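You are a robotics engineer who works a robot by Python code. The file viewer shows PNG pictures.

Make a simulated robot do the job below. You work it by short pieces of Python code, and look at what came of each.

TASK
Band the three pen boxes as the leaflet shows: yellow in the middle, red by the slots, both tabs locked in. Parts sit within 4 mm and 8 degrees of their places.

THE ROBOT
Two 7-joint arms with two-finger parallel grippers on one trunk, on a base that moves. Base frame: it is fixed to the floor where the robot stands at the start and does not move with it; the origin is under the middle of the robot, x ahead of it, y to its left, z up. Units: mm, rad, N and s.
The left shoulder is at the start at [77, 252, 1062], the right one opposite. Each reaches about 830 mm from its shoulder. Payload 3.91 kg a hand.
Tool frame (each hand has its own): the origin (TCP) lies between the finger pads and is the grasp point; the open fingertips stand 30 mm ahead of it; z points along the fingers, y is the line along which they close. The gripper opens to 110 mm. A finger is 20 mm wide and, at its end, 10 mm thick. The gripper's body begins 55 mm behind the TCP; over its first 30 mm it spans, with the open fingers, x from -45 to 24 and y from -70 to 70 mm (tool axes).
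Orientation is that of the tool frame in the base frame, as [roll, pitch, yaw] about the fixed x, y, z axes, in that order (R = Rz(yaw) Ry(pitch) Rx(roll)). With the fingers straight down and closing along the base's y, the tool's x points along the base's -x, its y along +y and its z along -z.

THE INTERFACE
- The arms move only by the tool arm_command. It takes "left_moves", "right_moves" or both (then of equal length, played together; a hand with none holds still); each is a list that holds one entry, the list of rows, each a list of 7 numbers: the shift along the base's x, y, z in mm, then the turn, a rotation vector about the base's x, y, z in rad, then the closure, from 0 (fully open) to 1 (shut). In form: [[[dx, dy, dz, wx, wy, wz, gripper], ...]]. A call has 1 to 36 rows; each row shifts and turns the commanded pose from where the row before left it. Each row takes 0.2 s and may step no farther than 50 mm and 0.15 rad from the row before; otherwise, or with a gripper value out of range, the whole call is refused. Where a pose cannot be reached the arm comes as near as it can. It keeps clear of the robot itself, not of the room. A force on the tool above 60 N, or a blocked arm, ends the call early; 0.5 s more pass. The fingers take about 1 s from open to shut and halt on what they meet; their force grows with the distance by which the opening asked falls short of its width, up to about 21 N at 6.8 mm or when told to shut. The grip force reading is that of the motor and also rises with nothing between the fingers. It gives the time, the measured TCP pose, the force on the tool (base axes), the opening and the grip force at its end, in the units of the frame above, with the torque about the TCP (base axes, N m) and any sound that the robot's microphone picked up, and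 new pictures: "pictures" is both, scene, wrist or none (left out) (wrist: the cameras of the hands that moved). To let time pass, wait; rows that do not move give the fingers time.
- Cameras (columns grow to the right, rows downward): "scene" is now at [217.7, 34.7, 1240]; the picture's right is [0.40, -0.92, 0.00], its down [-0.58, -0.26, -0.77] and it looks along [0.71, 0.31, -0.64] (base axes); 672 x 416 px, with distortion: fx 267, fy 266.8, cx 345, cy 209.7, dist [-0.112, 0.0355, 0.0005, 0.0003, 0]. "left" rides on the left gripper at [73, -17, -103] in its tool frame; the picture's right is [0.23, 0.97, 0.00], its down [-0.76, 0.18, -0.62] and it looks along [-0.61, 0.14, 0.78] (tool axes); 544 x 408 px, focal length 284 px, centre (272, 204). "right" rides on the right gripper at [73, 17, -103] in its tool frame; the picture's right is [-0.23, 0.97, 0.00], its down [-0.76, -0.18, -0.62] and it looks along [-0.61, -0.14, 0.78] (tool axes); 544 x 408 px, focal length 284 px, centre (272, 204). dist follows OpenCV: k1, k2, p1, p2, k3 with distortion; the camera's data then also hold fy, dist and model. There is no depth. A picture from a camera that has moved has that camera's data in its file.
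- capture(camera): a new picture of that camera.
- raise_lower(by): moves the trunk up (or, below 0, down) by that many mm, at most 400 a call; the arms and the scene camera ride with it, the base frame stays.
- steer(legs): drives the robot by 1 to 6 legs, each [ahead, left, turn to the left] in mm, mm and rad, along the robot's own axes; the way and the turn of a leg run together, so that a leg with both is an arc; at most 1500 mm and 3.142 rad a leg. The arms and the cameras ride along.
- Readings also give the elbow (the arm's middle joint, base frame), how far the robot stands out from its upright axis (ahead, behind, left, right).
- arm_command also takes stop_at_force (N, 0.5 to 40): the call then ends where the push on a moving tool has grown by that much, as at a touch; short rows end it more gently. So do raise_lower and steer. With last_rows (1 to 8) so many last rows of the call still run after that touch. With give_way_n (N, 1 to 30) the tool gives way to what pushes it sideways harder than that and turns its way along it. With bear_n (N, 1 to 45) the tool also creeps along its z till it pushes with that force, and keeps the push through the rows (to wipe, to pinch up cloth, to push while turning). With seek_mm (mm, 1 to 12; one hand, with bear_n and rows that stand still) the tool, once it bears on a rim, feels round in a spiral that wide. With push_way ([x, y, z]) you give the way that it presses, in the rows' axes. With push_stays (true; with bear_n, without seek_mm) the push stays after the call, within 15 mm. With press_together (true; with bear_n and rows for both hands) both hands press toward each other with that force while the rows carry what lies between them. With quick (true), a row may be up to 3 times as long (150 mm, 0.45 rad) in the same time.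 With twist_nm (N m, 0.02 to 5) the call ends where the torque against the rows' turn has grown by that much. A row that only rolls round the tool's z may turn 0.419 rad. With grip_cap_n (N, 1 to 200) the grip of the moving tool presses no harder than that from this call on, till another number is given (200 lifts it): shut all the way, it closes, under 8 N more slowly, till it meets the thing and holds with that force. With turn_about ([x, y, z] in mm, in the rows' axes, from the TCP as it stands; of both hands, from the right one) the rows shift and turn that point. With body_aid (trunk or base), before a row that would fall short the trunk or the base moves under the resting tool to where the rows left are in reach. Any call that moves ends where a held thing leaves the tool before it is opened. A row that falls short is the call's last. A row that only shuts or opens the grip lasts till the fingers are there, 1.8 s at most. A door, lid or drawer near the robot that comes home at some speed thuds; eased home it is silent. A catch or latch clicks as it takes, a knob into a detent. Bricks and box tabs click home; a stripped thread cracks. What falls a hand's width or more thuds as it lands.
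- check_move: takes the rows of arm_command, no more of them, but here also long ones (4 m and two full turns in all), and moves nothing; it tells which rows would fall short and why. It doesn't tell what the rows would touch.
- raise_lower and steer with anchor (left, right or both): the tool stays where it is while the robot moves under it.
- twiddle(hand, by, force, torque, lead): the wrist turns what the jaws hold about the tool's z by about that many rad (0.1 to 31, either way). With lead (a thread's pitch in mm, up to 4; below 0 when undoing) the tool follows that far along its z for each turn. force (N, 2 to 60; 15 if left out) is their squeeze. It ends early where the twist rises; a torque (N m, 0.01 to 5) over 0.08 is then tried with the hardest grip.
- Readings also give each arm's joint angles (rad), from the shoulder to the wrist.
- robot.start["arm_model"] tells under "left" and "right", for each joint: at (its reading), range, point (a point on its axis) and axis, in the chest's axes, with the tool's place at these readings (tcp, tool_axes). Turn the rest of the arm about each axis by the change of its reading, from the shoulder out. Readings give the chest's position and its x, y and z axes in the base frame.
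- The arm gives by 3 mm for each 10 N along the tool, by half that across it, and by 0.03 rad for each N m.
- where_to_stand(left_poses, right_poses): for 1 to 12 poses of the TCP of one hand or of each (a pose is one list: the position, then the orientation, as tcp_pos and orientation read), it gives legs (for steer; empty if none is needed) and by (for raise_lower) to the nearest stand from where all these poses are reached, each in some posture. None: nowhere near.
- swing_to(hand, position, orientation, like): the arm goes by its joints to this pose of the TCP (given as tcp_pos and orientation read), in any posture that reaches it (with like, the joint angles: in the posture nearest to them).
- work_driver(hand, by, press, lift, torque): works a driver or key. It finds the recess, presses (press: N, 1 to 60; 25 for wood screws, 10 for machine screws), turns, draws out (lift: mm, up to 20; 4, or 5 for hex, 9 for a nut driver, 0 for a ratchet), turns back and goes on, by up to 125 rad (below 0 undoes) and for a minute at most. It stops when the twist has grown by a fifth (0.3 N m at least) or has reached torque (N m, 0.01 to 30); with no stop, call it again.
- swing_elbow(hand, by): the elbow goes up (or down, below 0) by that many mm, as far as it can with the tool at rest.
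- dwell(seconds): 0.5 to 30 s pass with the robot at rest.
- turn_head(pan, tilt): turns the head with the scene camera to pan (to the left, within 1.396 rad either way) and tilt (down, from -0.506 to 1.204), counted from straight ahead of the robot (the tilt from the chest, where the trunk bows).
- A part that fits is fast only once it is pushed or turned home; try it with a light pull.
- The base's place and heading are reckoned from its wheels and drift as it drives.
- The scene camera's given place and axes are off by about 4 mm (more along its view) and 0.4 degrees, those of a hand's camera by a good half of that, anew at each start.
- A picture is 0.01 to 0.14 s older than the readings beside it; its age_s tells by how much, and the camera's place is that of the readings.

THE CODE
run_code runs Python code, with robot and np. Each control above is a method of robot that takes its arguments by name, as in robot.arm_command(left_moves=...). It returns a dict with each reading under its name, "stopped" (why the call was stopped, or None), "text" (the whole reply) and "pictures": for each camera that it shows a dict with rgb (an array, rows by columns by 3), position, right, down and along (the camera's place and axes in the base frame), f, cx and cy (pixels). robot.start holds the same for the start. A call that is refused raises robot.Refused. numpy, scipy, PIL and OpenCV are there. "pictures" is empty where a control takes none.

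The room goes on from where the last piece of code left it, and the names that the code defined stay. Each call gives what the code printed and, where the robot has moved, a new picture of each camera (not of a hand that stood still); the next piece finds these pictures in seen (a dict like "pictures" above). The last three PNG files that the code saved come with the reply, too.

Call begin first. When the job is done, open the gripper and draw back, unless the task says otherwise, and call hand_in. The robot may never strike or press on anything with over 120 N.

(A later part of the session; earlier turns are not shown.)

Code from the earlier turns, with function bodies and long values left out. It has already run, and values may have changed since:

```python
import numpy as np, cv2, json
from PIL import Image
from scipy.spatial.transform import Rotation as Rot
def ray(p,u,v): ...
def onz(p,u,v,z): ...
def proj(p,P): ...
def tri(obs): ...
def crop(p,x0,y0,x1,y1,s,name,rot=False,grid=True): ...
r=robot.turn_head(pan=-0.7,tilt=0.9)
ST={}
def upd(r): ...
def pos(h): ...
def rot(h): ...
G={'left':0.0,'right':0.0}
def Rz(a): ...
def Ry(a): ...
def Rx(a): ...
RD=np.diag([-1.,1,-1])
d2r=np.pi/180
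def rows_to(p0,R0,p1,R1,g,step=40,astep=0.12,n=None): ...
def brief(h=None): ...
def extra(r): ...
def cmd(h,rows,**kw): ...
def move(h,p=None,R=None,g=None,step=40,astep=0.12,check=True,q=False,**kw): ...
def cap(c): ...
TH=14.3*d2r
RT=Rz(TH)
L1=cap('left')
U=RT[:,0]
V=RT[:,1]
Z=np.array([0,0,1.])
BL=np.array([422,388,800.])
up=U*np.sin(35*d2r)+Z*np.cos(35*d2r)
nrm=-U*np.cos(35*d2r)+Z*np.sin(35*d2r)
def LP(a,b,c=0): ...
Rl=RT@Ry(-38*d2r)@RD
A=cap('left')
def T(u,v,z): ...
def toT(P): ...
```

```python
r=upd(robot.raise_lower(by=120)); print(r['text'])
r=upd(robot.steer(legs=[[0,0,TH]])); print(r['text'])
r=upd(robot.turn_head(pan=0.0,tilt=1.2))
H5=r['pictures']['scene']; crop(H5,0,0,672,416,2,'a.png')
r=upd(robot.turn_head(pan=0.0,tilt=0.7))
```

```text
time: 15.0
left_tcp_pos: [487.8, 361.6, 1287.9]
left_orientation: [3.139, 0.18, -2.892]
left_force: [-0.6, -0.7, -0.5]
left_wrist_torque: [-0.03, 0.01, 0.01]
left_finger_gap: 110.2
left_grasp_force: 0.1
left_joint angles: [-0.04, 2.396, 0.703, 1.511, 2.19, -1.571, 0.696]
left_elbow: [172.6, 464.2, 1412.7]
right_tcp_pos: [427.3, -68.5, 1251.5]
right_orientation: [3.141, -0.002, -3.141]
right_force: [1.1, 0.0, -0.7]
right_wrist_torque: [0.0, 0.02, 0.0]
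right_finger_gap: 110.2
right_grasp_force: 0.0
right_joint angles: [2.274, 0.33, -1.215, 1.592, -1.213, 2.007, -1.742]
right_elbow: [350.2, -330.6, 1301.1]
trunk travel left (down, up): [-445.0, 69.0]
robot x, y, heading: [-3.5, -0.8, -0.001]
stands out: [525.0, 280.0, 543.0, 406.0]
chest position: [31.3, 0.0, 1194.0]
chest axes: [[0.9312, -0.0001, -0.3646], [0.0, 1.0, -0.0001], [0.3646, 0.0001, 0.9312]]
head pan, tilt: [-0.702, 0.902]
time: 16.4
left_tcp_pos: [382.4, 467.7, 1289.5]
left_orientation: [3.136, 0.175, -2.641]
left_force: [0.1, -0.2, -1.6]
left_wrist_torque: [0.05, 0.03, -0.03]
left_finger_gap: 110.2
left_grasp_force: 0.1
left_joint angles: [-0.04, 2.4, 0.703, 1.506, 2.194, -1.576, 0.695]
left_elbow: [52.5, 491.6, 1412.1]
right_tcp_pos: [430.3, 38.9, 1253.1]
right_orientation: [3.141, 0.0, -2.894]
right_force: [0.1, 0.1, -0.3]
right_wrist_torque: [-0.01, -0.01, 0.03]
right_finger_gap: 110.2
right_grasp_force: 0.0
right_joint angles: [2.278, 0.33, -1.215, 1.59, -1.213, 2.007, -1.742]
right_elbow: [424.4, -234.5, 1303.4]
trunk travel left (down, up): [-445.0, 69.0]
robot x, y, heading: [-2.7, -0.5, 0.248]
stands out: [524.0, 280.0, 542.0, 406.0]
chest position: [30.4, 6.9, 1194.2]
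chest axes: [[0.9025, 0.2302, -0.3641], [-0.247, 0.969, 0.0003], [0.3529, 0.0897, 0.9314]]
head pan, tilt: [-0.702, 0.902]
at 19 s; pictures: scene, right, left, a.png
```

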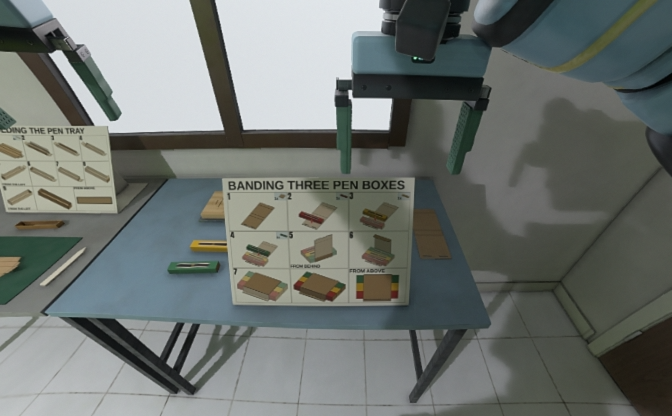

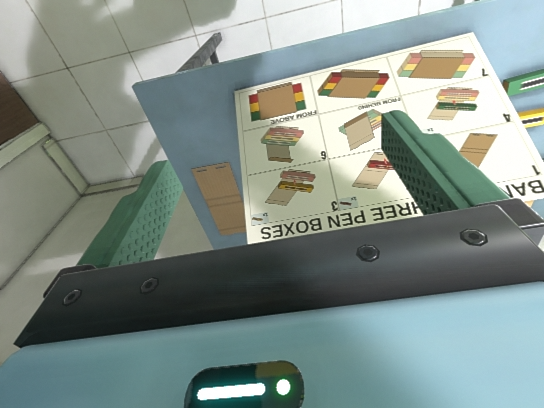

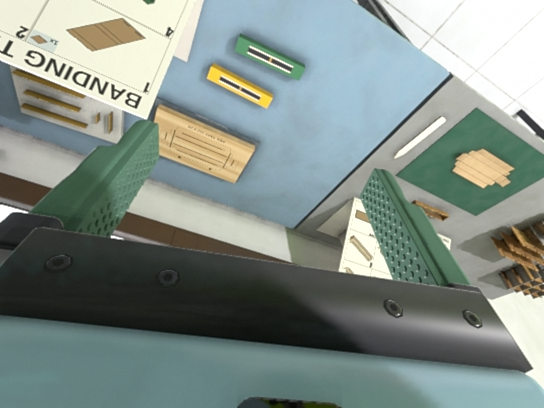

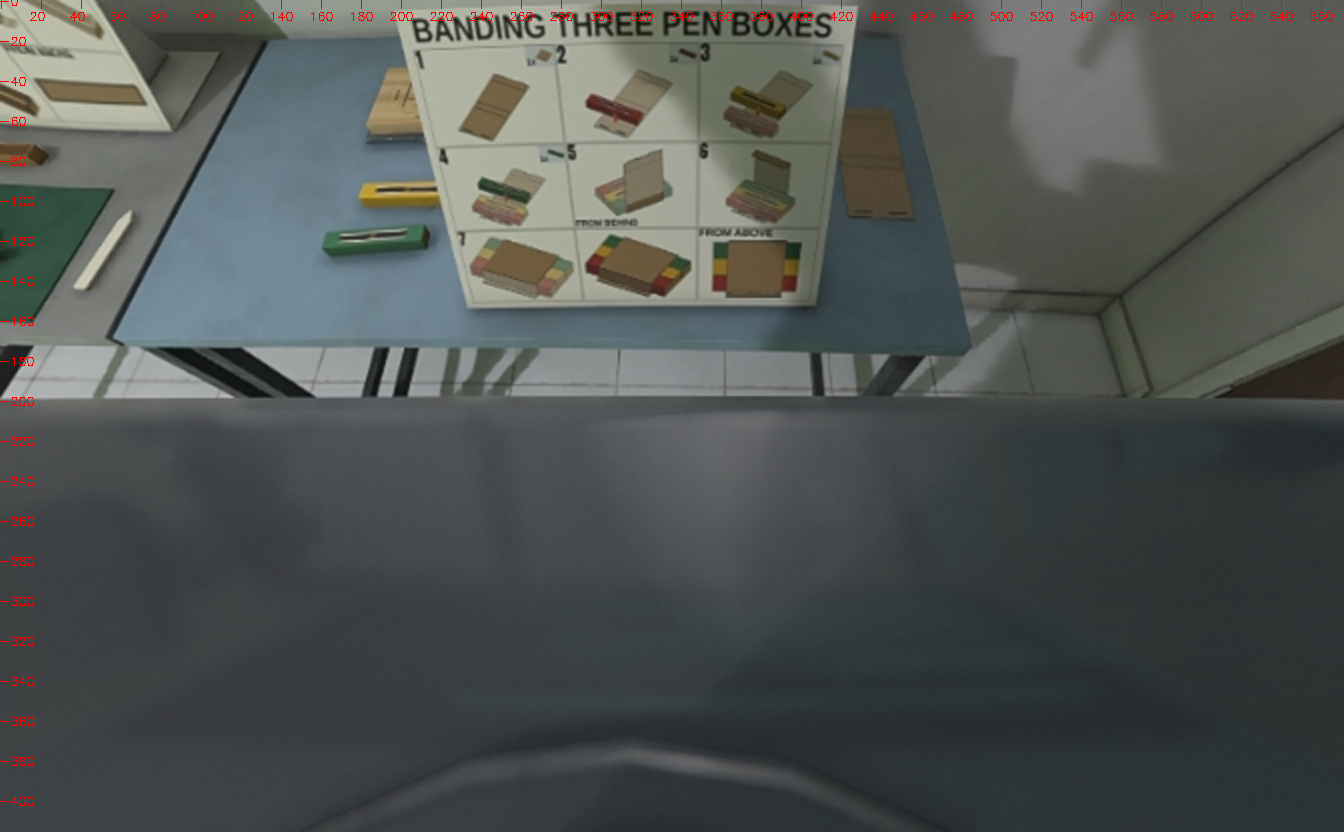

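```python
H6=seen['scene']
for nm,uv,z in [('corner',(556,290),0),('doorframe',(590,350),0),('door2',(650,405),0),('legFR',(414,402),0),('legBR',(412,300),0),('legFL',(192,392),0),('tFR',(490,324),800),('tFL',(43,312),800),('tBL',(168,179),800),('tBR',(432,180),800)]:
    print(nm,toT(onz(H6,*uv,z)))
print(toT(pos('left')),toT(pos('right')))
Rr=RT@Ry(-5*d2r)@RD
for p in [T(640,-260,1100),T(700,-260,1000),T(750,-260,950)]:
    print(robot.check_move(right_moves=[rows_to(pos('right'),rot('right'),p,Rr,0)])['text'])
```

```text
corner [ 1033.  -1304.4     0. ]
doorframe [  674.8 -1270.      0. ]
door2 [  455.2 -1357.2     0. ]
legFR [ 477.5 -305.7    0. ]
legBR [ 993.7 -385.7    0. ]
legFL [502.4 703.6   0. ]
tFR [ 449.1 -330.4  800. ]
tFL [466.4 737.3 800. ]
tBL [1047.9  723.9  800. ]
tBR [1033.5 -337.9  800. ]
[ 485.7  359.4 1289.5] [ 426.4  -68.  1253.2]
every row is in reach
every row is in reach
right hand would fall short: row 12, 13 (row 12: joint 7 at its end (1 is at the shoulder); short by 26.0 mm and 0.0 rad; no clear posture reaches the last pose from here; it does with the base 100.0 mm ahead and 0.0 to the left; it does with the tool turned by [0.122, -0.506, 0.0] rad about the base axes; with body_aid the robot looks for a place from which the rows are in reach)
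at 19 s; pictures: scene
```

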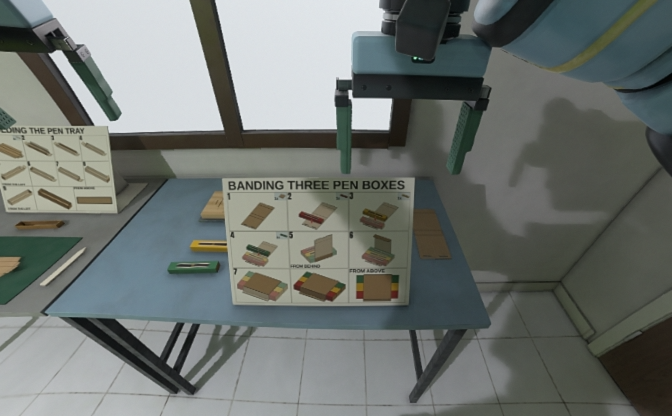

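```python
move('right',T(420,-200,1150),RT@Ry(35*d2r)@RD)
A=cap('right'); crop(A,0,0,544,408,2,'a.png')
```

```text
>> right joints allow a turn about the tool's z of: [5.585, -0.873]
right p [ 456.6  -89.4 1150.5] rpy [ 179.9  -34.8 -165.8] F [-1.2  0.7  0.4] gap 110.2 gf 0.1 t 21.0
at 21 s; pictures: scene, right, a.png
```

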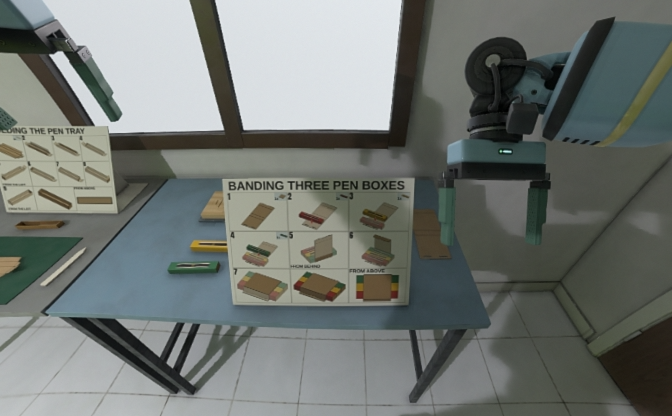

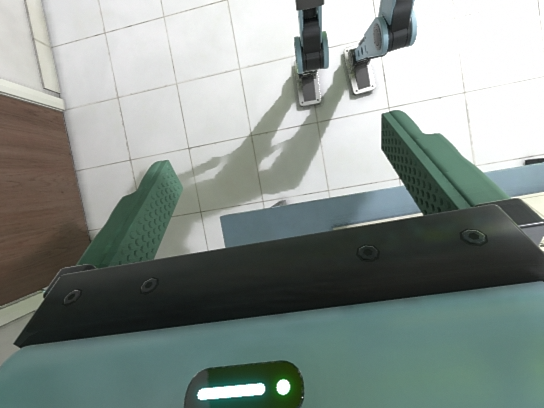

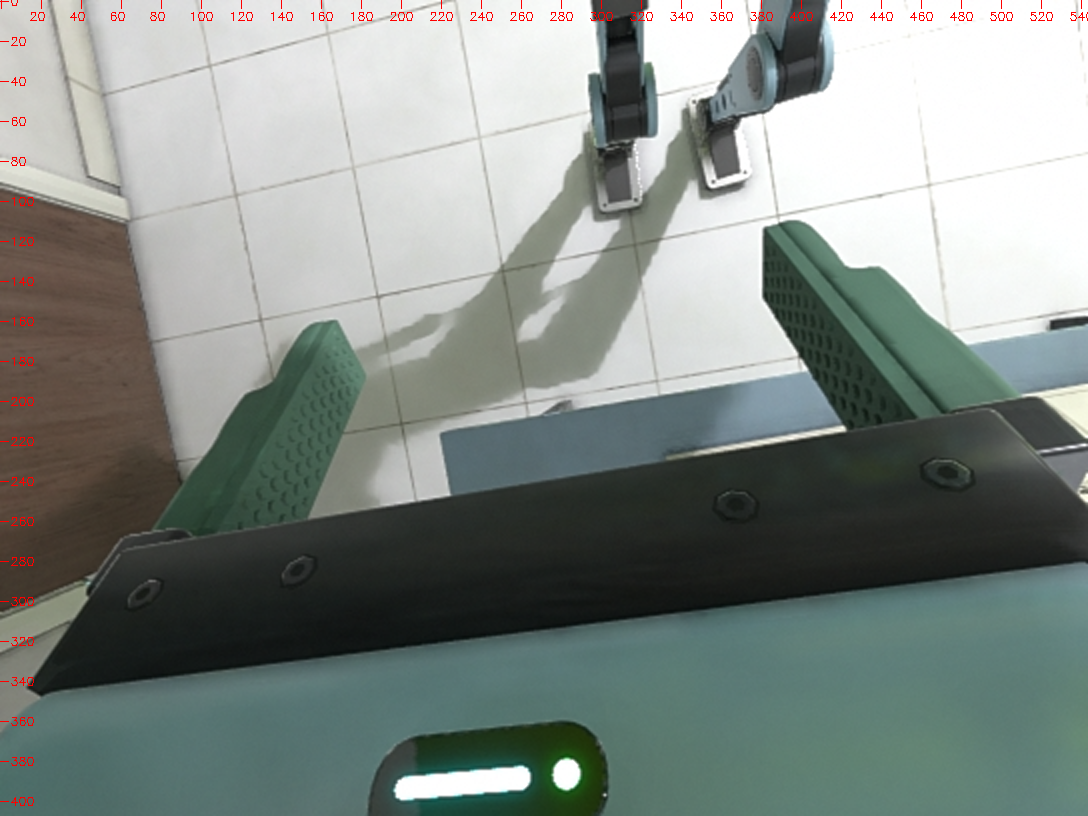

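```python
print(toT(onz(A,300,106,10)),toT(onz(A,372,92,10)),toT(onz(A,310,70,420)))
move('right',T(420,-200,1220),RT@RD)
r=upd(robot.steer(legs=[[150,-330,0]])); extra(r); print(ST['robot x, y, heading'],ST['stands out'],r['stopped'])
print(toT(pos('left')),toT(pos('right')))
```

```text
[  88.9 -162.6   10. ] [ 99.5 141.5  10. ] [ 102.6 -122.5  420. ]
  >> right joints allow a turn about the tool's z of: [5.236, -1.047]
right p [ 456.1  -89.9 1220.1] rpy [-179.8   -0.3 -165.7] F [ 0.2 -0.1  0.2] gap 110.2 gf 0.0 t 22.6
[230.7, -286.0, 0.246] [523.0, 280.0, 544.0, 525.0] None
[ 640.8   25.1 1288.9] [ 571.7 -535.  1220.2]
at 26 s; pictures: scene, right, left
```

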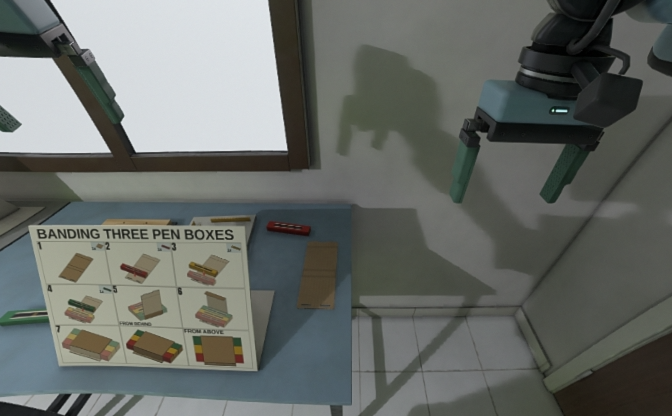

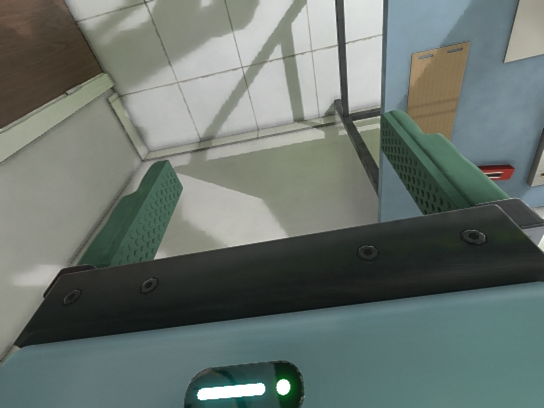

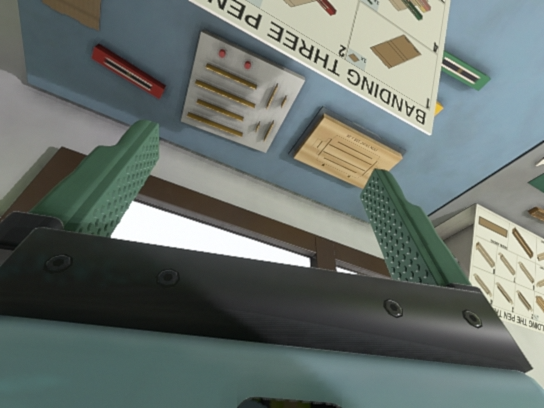

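```python
H7=seen['scene']
r=upd(robot.raise_lower(by=-120)); extra(r)
move('right',T(640,-290,1000),RT@RD)
B1=cap('right'); crop(B1,100,0,440,260,4,'a.png')
move('right',T(700,-280,900),RT@RD)
B2=cap('right'); crop(B2,100,0,440,260,4,'b.png')
move('right',T(830,-280,900),RT@RD)
B3=cap('right'); crop(B3,100,0,440,260,4,'c.png')
```

```text
>> right joints allow a turn about the tool's z of: [5.061, -1.222]
right p [ 692.4 -122.6 1002. ] rpy [-179.8   -0.2 -166. ] F [-0.1  0.2  0.1] gap 110.2 gf 0.1 t 30.1
  >> right joints allow a turn about the tool's z of: [5.061, -1.047]
right p [ 748.8 -101.   896.8] rpy [ 179.8   -0.2 -165.6] F [-0.5 -0.3  0. ] gap 110.2 gf 0.0 t 31.1
CHECK right hand would fall short: row 3, 4 (row 3: the arm would meet the robot's body; short by 18.0 mm and 0.0 rad; no clear posture reaches the last pose from here; it does with the base 100.0 mm ahead and 0.0 to the left; it does with the tool turned by [0.454, -0.262, 0.0] rad about the base axes; with body_aid the robot looks for a place from which the rows are in reach)
Traceback (most recent call last):
  File "code12", line 8, in <module>
    move('right',T(830,-280,900),RT@RD)
    ~~~~^^^^^^^^^^^^^^^^^^^^^^^^^^^^^^^
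  File "code5", line 39, in move
    print('CHECK',c); raise RuntimeError('unreachable')
                      ^^^^^^^^^^^^^^^^^^^^^^^^^^^^^^^^^
RuntimeError: unreachable
at 31 s; pictures: scene, right, left, a.png, b.png
```

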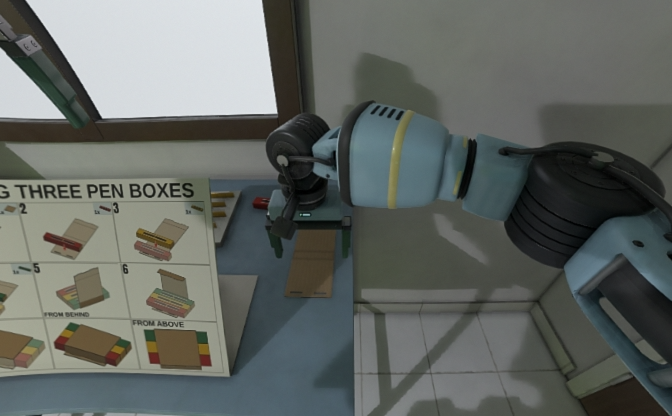

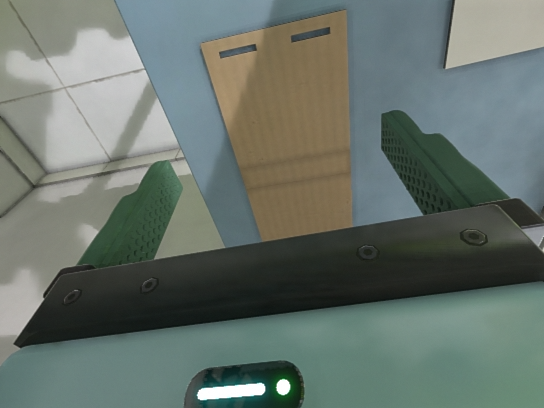

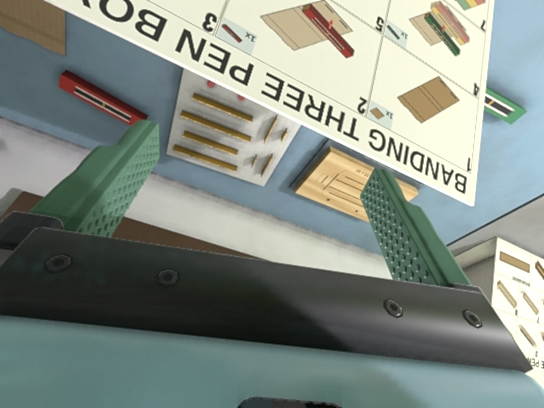

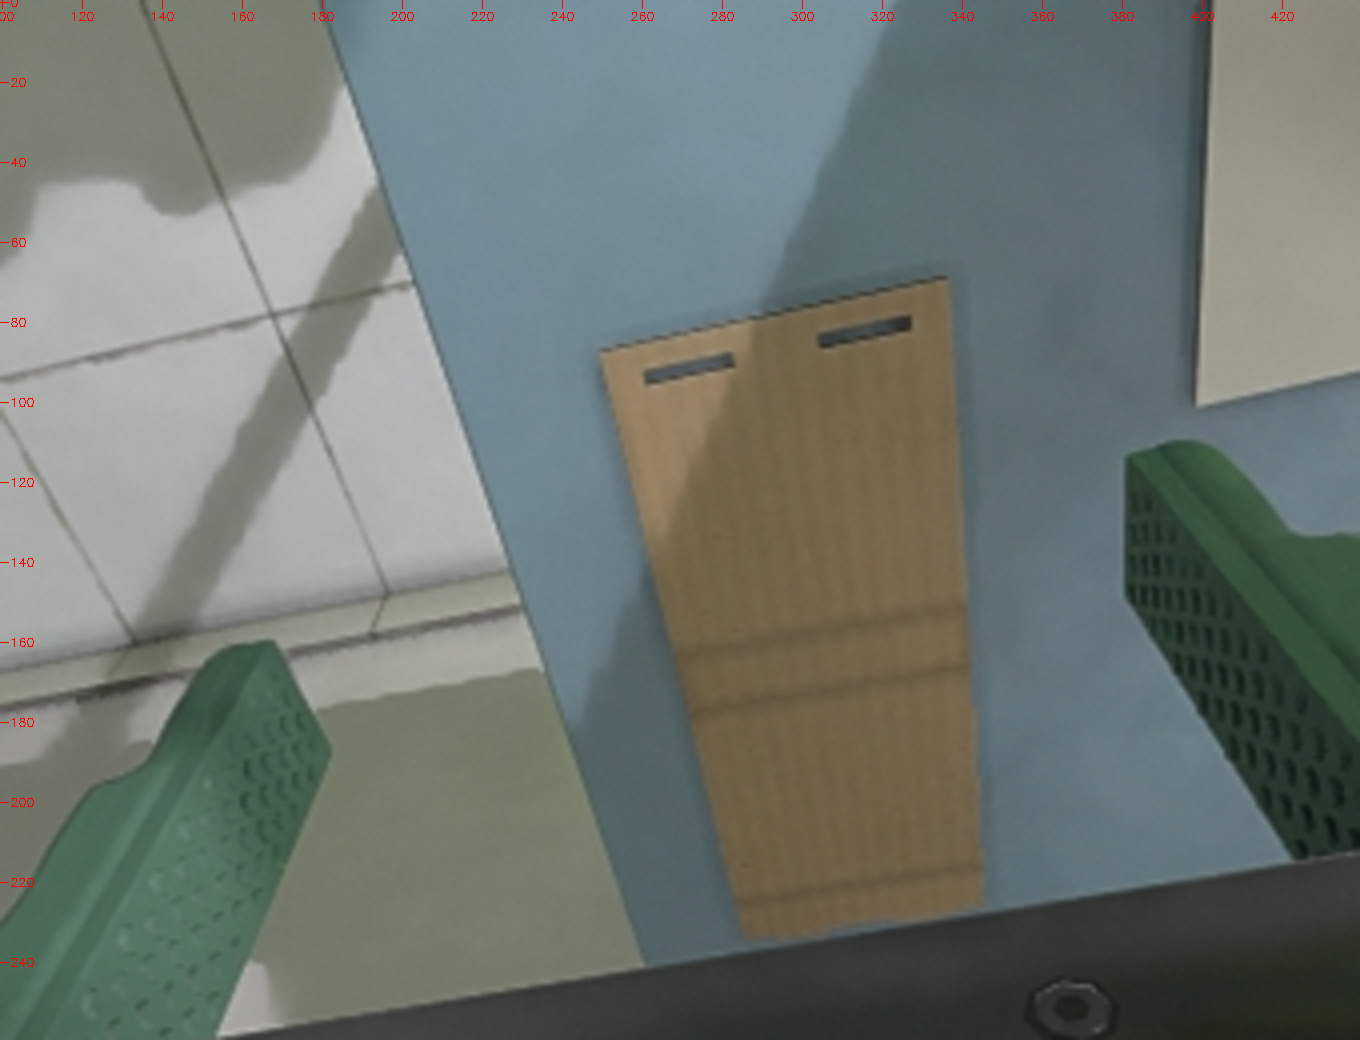

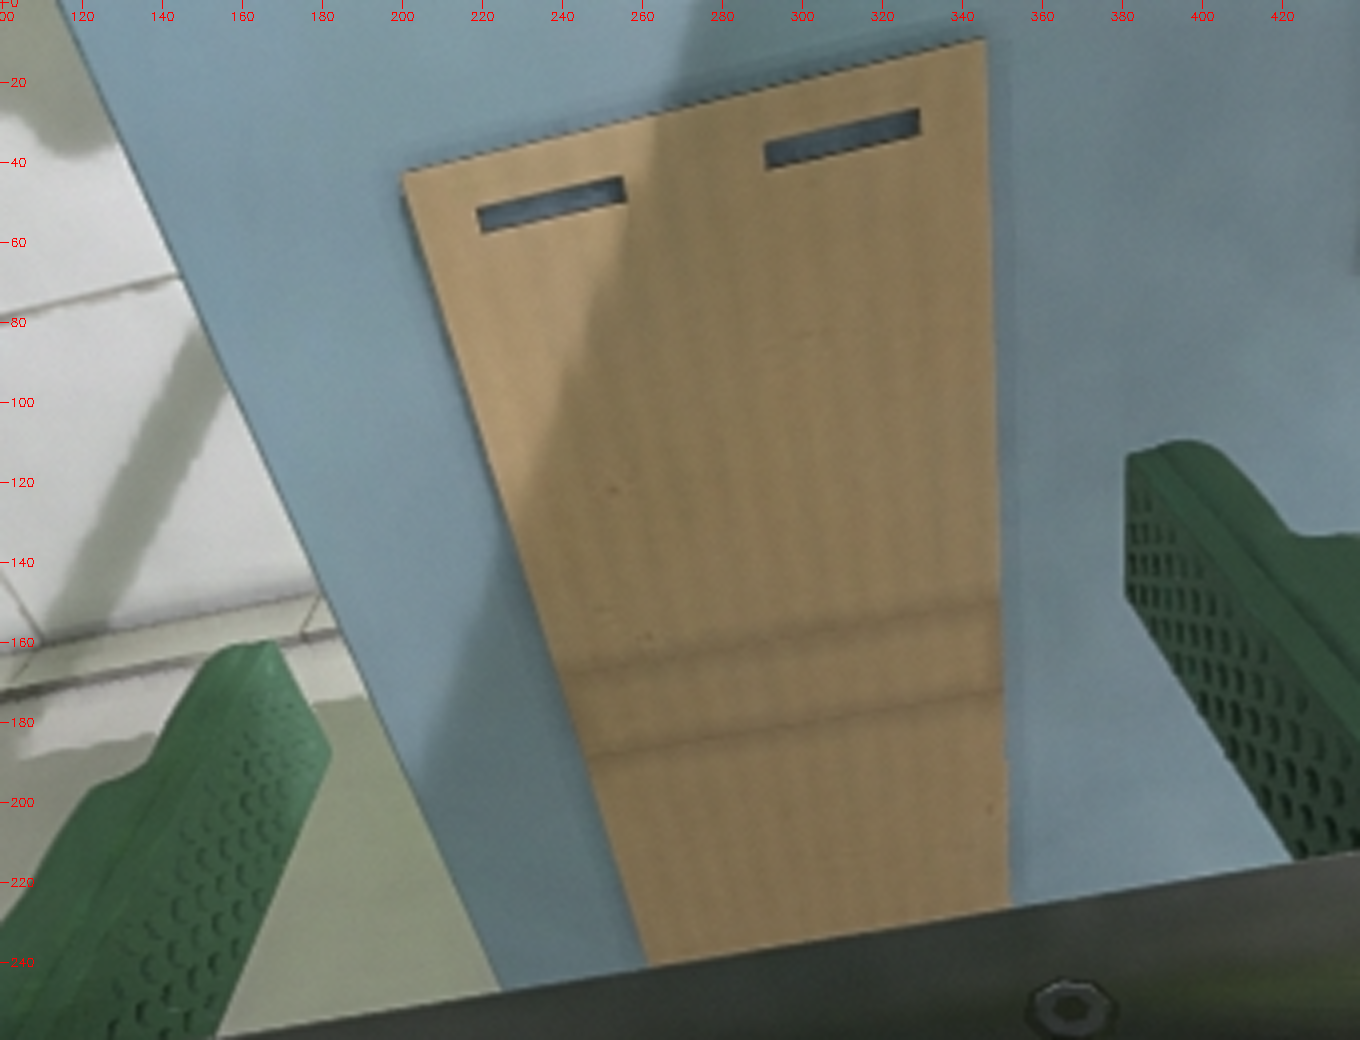

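```python
for a,b in [((249.2,87.2),(199.8,42.2)),((336.4,68.6),(346,8.7)),((260.3,92.2),(218.3,51.5)),((327.3,81.7),(329.7,32.8))]:
    P,e=tri([(B1,*a),(B2,*b)]);print(toT(P),e)
def ortho(p,u0,u1,v0,v1,z,s,name=None,marks=None,gs=10):
    # picture up = +u, picture left = +v
    H=int((u1-u0)*s);W=int((v1-v0)*s)
    uu=u1-(np.arange(H)+.5)/s; vv=v1-(np.arange(W)+.5)/s
    UU,VV=np.meshgrid(uu,vv,indexing='ij')
    Pw=UU[...,None]*U+VV[...,None]*V+Z*z
    q=proj(p,Pw.reshape(-1,3)).reshape(H,W,2).astype(np.float32)
    im=cv2.remap(np.ascontiguousarray(p['rgb']),q[...,0],q[...,1],cv2.INTER_CUBIC)
    raw=im.copy()
    for u in range(int(np.ceil(u0/gs)*gs),int(u1),gs):
        y=int((u1-u)*s);cv2.line(im,(0,y),(8,y),(255,0,0),1);cv2.line(im,(W-8,y),(W,y),(255,0,0),1);cv2.putText(im,str(u),(10,y+4),0,0.4,(255,0,0),1)
    for v in range(int(np.ceil(v0/gs)*gs),int(v1),gs):
        x=int((v1-v)*s);cv2.line(im,(x,0),(x,8),(255,0,0),1);cv2.line(im,(x,H-8),(x,H),(255,0,0),1)
        if (v//gs)%2==0 or s>=5: cv2.putText(im,str(v),(x-16,20),0,0.4,(255,0,0),1)
    for m in (marks or []):
        cv2.drawMarker(im,(int((v1-m[1])*s),int((u1-m[0])*s)),(0,255,255),cv2.MARKER_CROSS,10,1)
    if name: Image.fromarray(im).save(name)
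    return raw
move('right',T(590,-285,900),RT@RD,g=1.0)
move('right',T(590,-285,850))
r=move('right',T(590,-285,820),step=3,stop_at_force=3)
print(toT(pos('right')))
r=upd(robot.dwell(seconds=0.5)); brief('right')
C0=cap('right'); crop(C0,170,60,400,260,5,'a.png')
```

```text
[ 646.2 -316.5  802.3] [array([ 0.2, -0.3]), array([-0.4,  0.5])]
[ 648.6 -228.   805.4] [array([0.2, 0. ]), array([-0.4, -0. ])]
[ 653.3 -306.6  804.2] [array([ 0.1, -0.1]), array([-0.2,  0.2])]
[ 658.2 -238.4  807.2] [array([0.1, 0. ]), array([-0.2,  0. ])]
  >> right joints allow a turn about the tool's z of: [4.887, -1.396]
right p [ 641.2 -128.   900.2] rpy [ 179.9    0.3 -165.5] F [-0.3  0.   0.7] gap 0.1 gf 16.2 t 32.3
  >> right joints allow a turn about the tool's z of: [4.538, -1.396]
right p [ 642.  -130.8  850.8] rpy [ 179.9    0.2 -165.5] F [-0.3 -0.4  0. ] gap 0.1 gf 16.7 t 33.2
  >> right joints allow a turn about the tool's z of: [4.538, -1.396] | stopped in row 9 (right hand): the force on the tool changed by as much as was asked; the commanded pose now lies on the row's line, as far along as the tool got
STOP stopped in row 9 (right hand): the force on the tool changed by as much as was asked; the commanded pose now lies on the row's line, as far along as the tool got
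right p [ 640.6 -130.1  830.2] rpy [ 179.9    0.3 -165.5] F [ 0.3  0.2 -0.3] gap 0.1 gf 16.0 t 35.6
[ 588.6 -284.3  830.2]
right p [ 640.6 -130.1  830.2] rpy [ 179.9    0.3 -165.5] F [ 0.3  0.1 -0.1] gap 0.1 gf 16.6 t 36.1
at 36 s; pictures: scene, right, a.png
```

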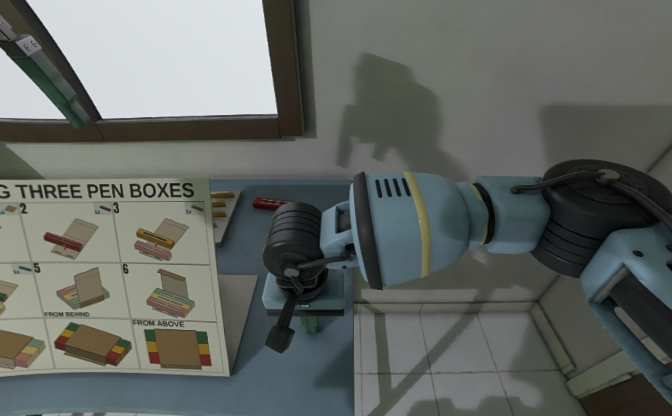

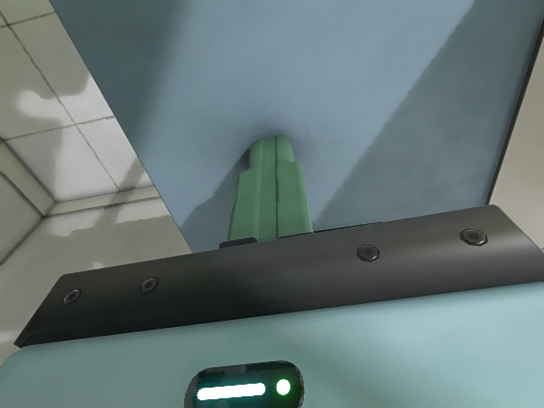

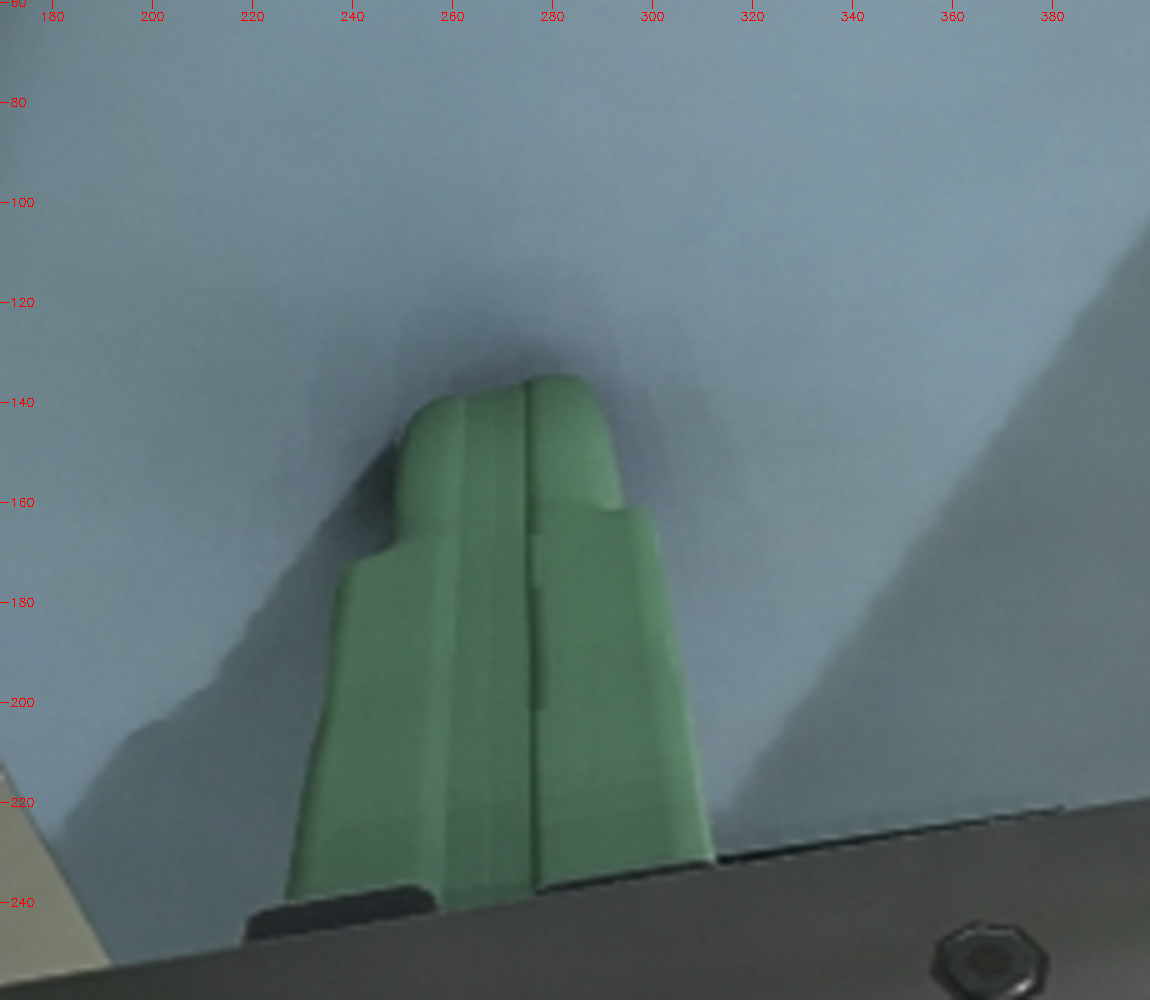

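```python
def dT(h,du=0,dv=0,dz=0,n=1,hold=0,w=(0,0,0),**kw):
    d=T(du,dv,dz)/n; ww=RT@np.array(w,float)/n
    rows=[list(map(float,list(d)+list(ww)+[G[h]]))]*n+[[0,0,0,0,0,0,G[h]]]*hold
    return cmd(h,rows,**kw)
def extra(r):
    out=[]
    for l in r['text'].split('\n'):
        k=l.split(':')[0]
        if k.startswith(('left_','right_','time','trunk travel','robot x','stands out','chest ','head pan','left joints allow','right joints allow')): continue
        out.append(l)
    if out: print('  >>',' | '.join(out))
def brief(h=None):
    for k in (['left','right'] if h is None else [h]):
        Rr=RT.T@rot(k)
        print(k,'uvz',toT(pos(k)),'zax',np.round(Rr[:,2]*100,1),'xax',np.round(Rr[:,0]*100,1),'F',toT(ST[k+'_force']),'gap',ST[k+'_finger_gap'],'gf',ST[k+'_grasp_force'],'t',ST['time'])
for i in range(4):
    dT('right',dz=-0.6,hold=3); brief('right')
move('right',T(590,-285,870))
move('right',T(750,-280,900),RT@Ry(-22*d2r)@RD,g=0)
B3=cap('right')
ortho(B2,620,800,-360,-200,801.5,6,'a.png')
ortho(B3,700,960,-360,-80,801.5,4,'b.png')
ortho(B1,600,900,-360,-120,801.5,4,'c.png')
```

```text
right uvz [ 588.7 -284.4  830.2] zax [   0.3    0.3 -100. ] xax [-100.    -0.3   -0.3] F [-0.2 -0.6  1.9] gap 0.1 gf 16.6 t 36.9
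right uvz [ 588.7 -284.3  830.2] zax [   0.3    0.2 -100. ] xax [-100.    -0.3   -0.3] F [ 0.7 -0.5  2.4] gap 0.1 gf 16.8 t 37.8
right uvz [ 588.7 -284.4  830.2] zax [   0.3    0.3 -100. ] xax [-100.    -0.3   -0.3] F [ 1.2 -0.7  4.8] gap 0.1 gf 16.5 t 38.7
right uvz [ 588.7 -284.4  830.2] zax [   0.3    0.5 -100. ] xax [-100.    -0.3   -0.3] F [0.2 1.1 6.8] gap 0.1 gf 17.0 t 39.6
right uvz [ 590.4 -287.9  867. ] zax [   0.5    0.3 -100. ] xax [-100.    -0.3   -0.5] F [0.3 0.9 0.6] gap 0.1 gf 16.3 t 40.4
right uvz [ 749.2 -278.3  901.1] zax [ 36.9  -0.5 -92.9] xax [-92.9   0.5 -36.9] F [0.  0.4 0. ] gap 109.5 gf 0.1 t 41.8
at 42 s; pictures: scene, right, a.png, b.png, c.png
```

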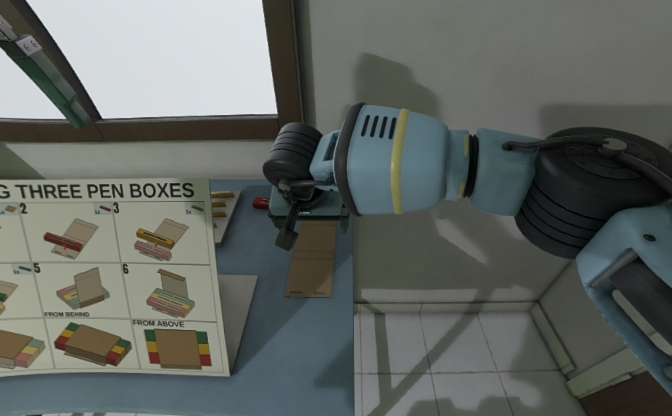

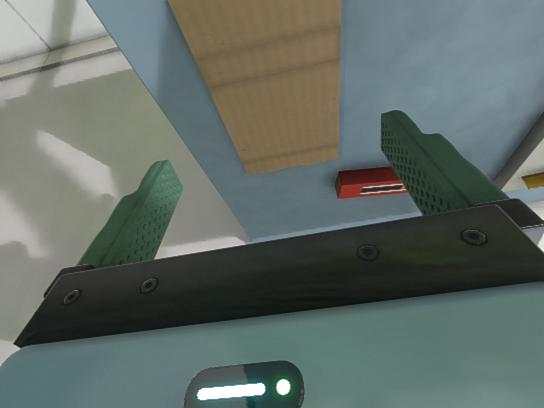

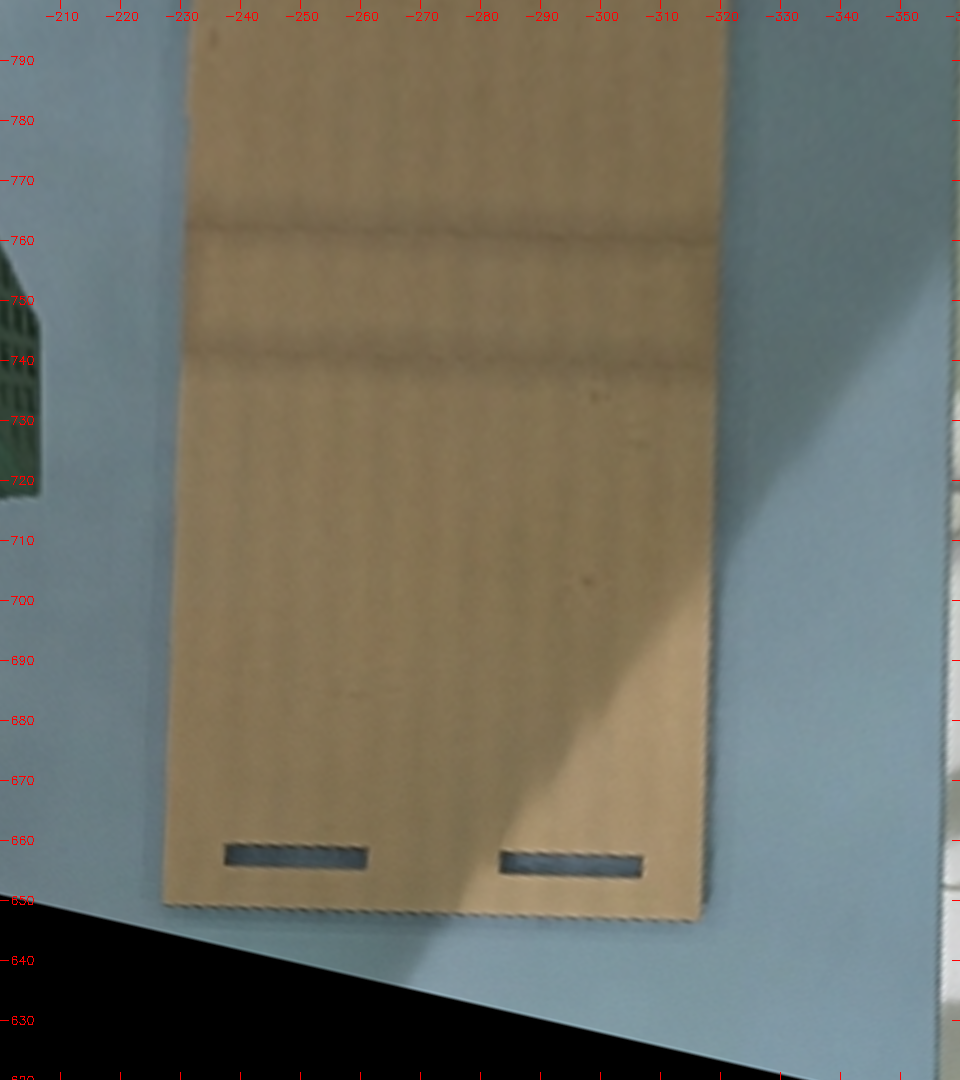

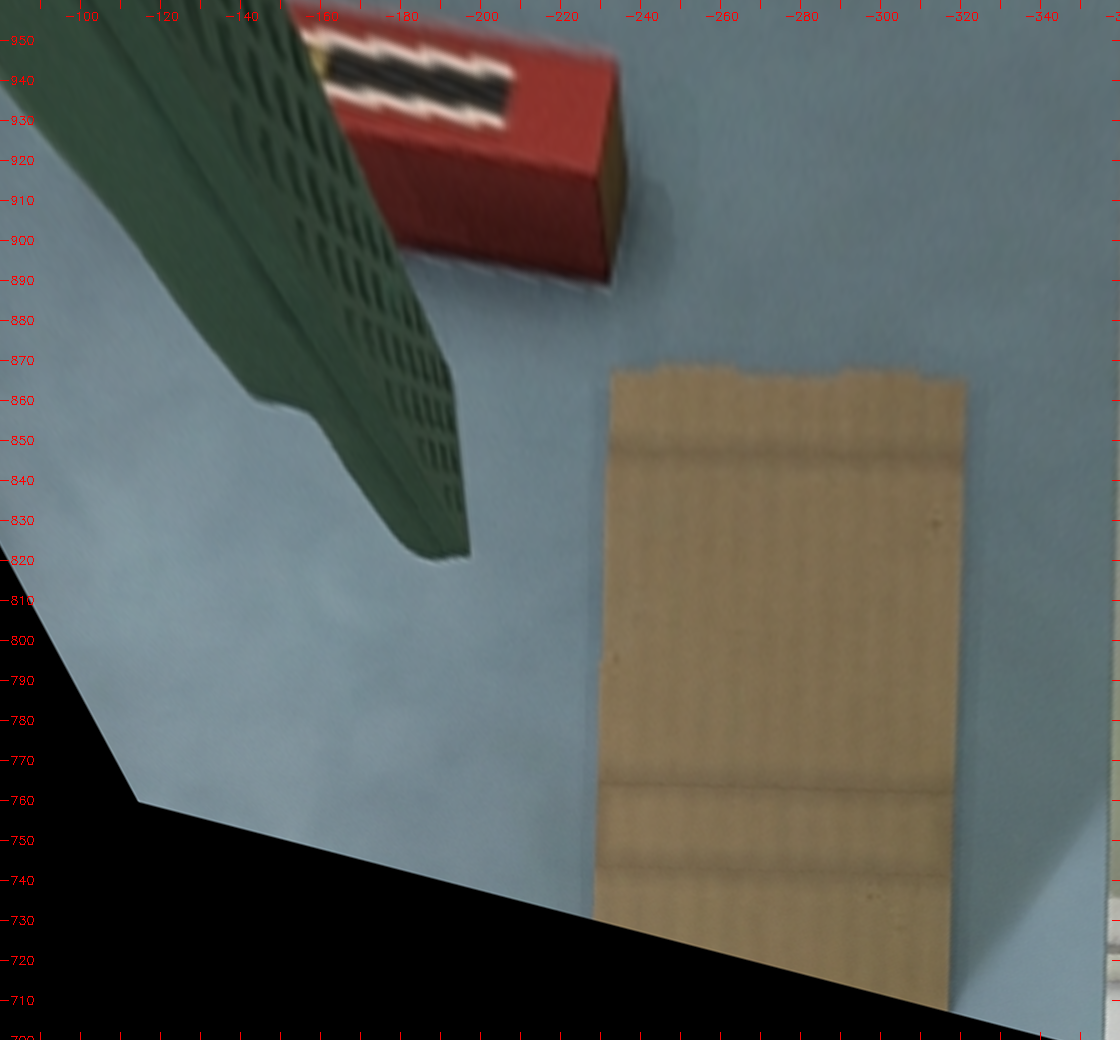

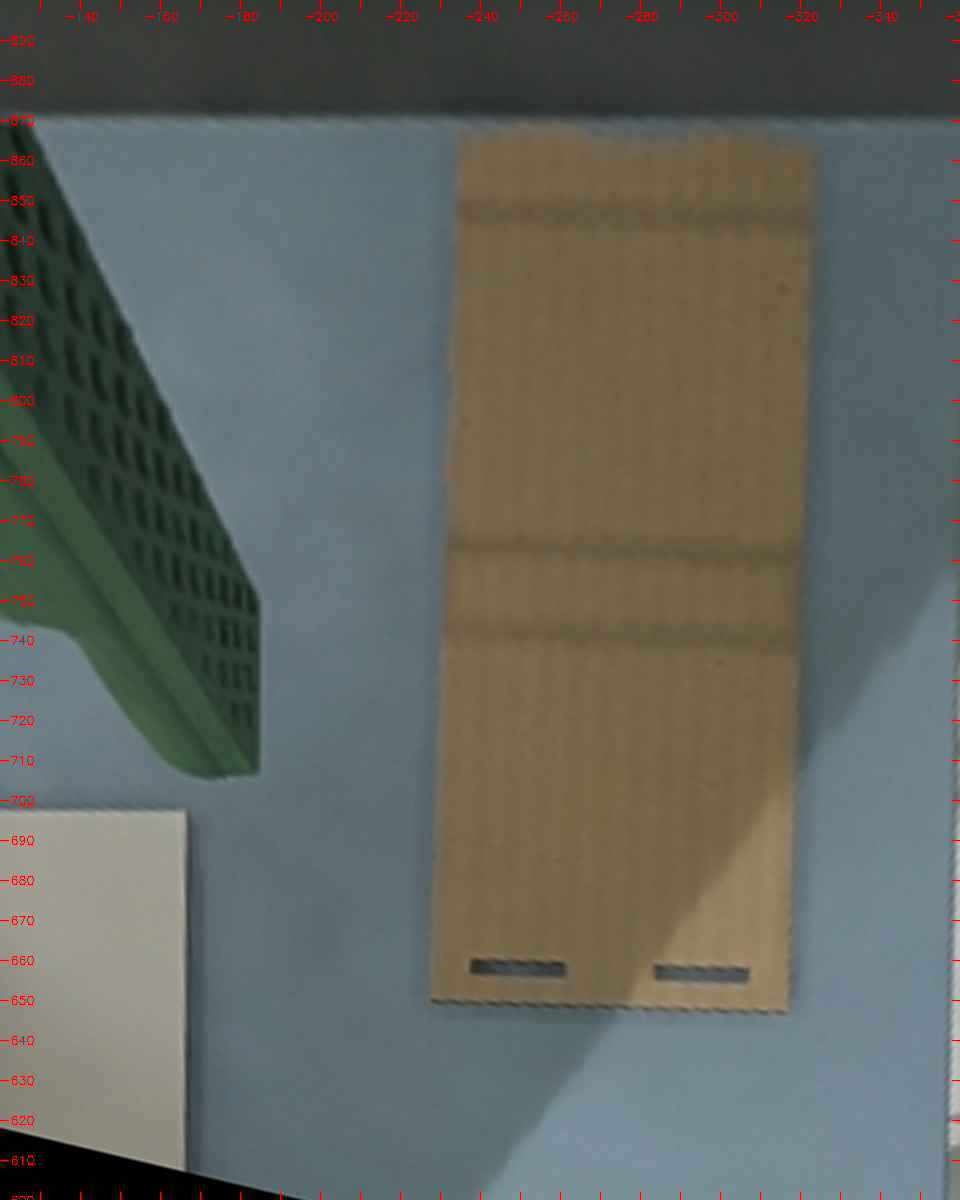

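```python
move('right',T(730,-262,870),RT@RD,g=1.0)
move('right',T(730,-262,840))
def touch(h,du,dv,dz,f=3,st=2):
    n=int(np.ceil(np.linalg.norm([du,dv,dz])/st))
    r=dT(h,du,dv,dz,n=n,stop_at_force=f); brief(h); return r
r=touch('right',0,0,-12)
dT('right',dz=-1.2,hold=3); brief('right')
r=dT('right',dv=-25,n=8,hold=2); brief('right')
A=cap('right'); ortho(A,620,800,-400,-200,801.5,5,'a.png')
```

```text
right uvz [ 730.2 -262.1  869.4] zax [  -0.     0.6 -100. ] xax [-100.    -0.5   -0. ] F [ 0.7 -0.3 -0.1] gap 0.1 gf 15.2 t 43.0
right uvz [ 729.3 -261.4  839. ] zax [   0.2    0.4 -100. ] xax [-100.    -0.5   -0.2] F [0.2 0.3 0.6] gap 0.1 gf 15.9 t 43.7
  >> stopped in row 6 (right hand): the force on the tool changed by as much as was asked; the commanded pose now lies on the row's line, as far along as the tool got
right uvz [ 729.8 -260.6  831.6] zax [   0.2    0.4 -100. ] xax [-100.    -0.5   -0.2] F [-0.1 -0.6 -1. ] gap 0.1 gf 16.1 t 45.3
right uvz [ 731.9 -261.6  832.2] zax [   0.2    0.4 -100. ] xax [-100.    -0.5   -0.2] F [-1.5  0.2  2.8] gap 0.1 gf 15.9 t 46.2
right uvz [ 731.2 -286.6  832.7] zax [   0.2    0.6 -100. ] xax [-100.    -0.5   -0.2] F [-0.2  1.1  3.3] gap 0.1 gf 16.2 t 48.3
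at 48 s; pictures: scene, right, a.png
```

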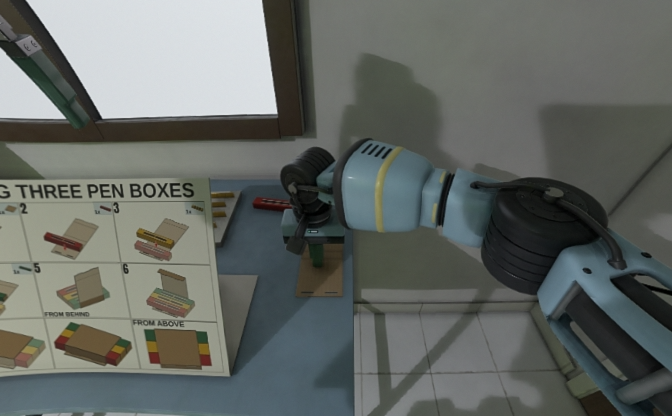

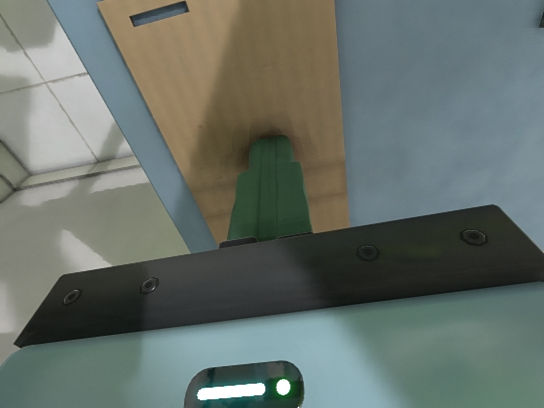

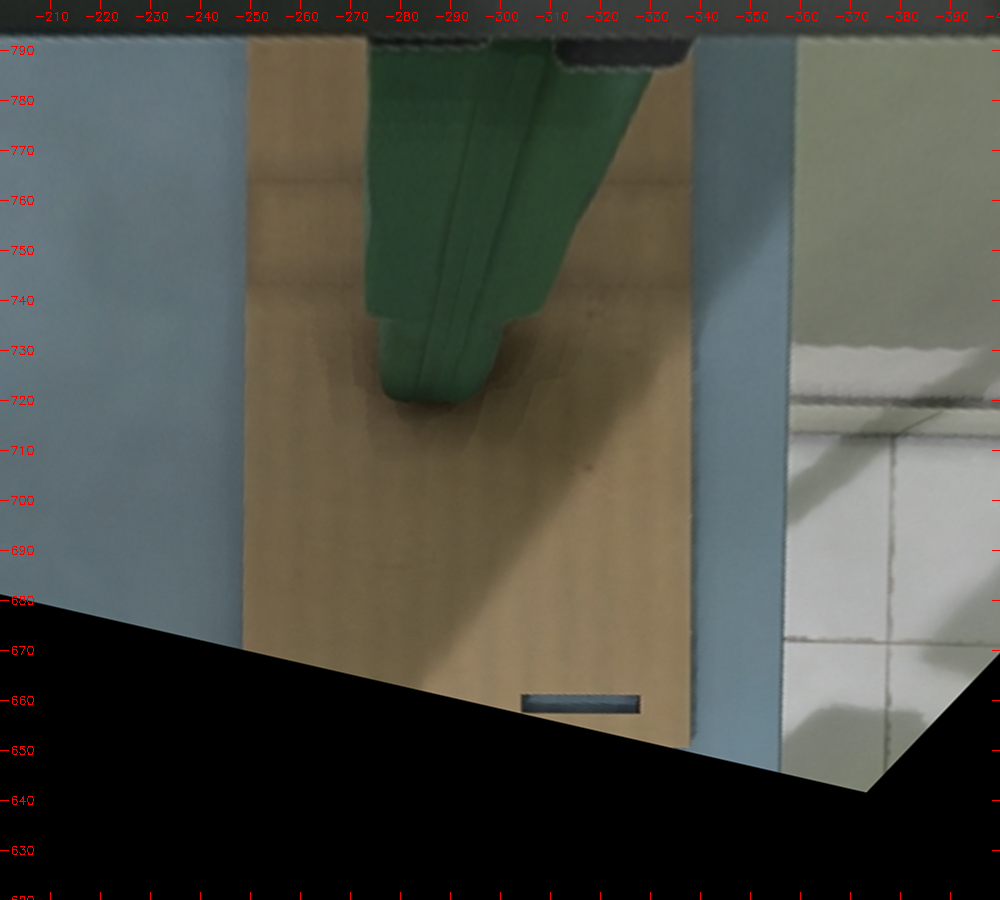

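```python
dT('right',dz=-0.8,hold=2); brief('right')
r=dT('right',du=-20,dv=-30,n=10,hold=2); brief('right')
A=cap('right'); ortho(A,600,780,-420,-220,801.5,5,'a.png')
```

```text
right uvz [ 731.2 -286.6  832.7] zax [   0.2    0.6 -100. ] xax [-100.    -0.5   -0.2] F [-0.9  0.1  2.3] gap 0.1 gf 15.9 t 49.0
right uvz [ 711.5 -315.3  832.4] zax [   0.3    0.4 -100. ] xax [-100.    -0.5   -0.3] F [1.2 1.8 7. ] gap 0.1 gf 16.5 t 51.5
at 52 s; pictures: scene, right, a.png
```

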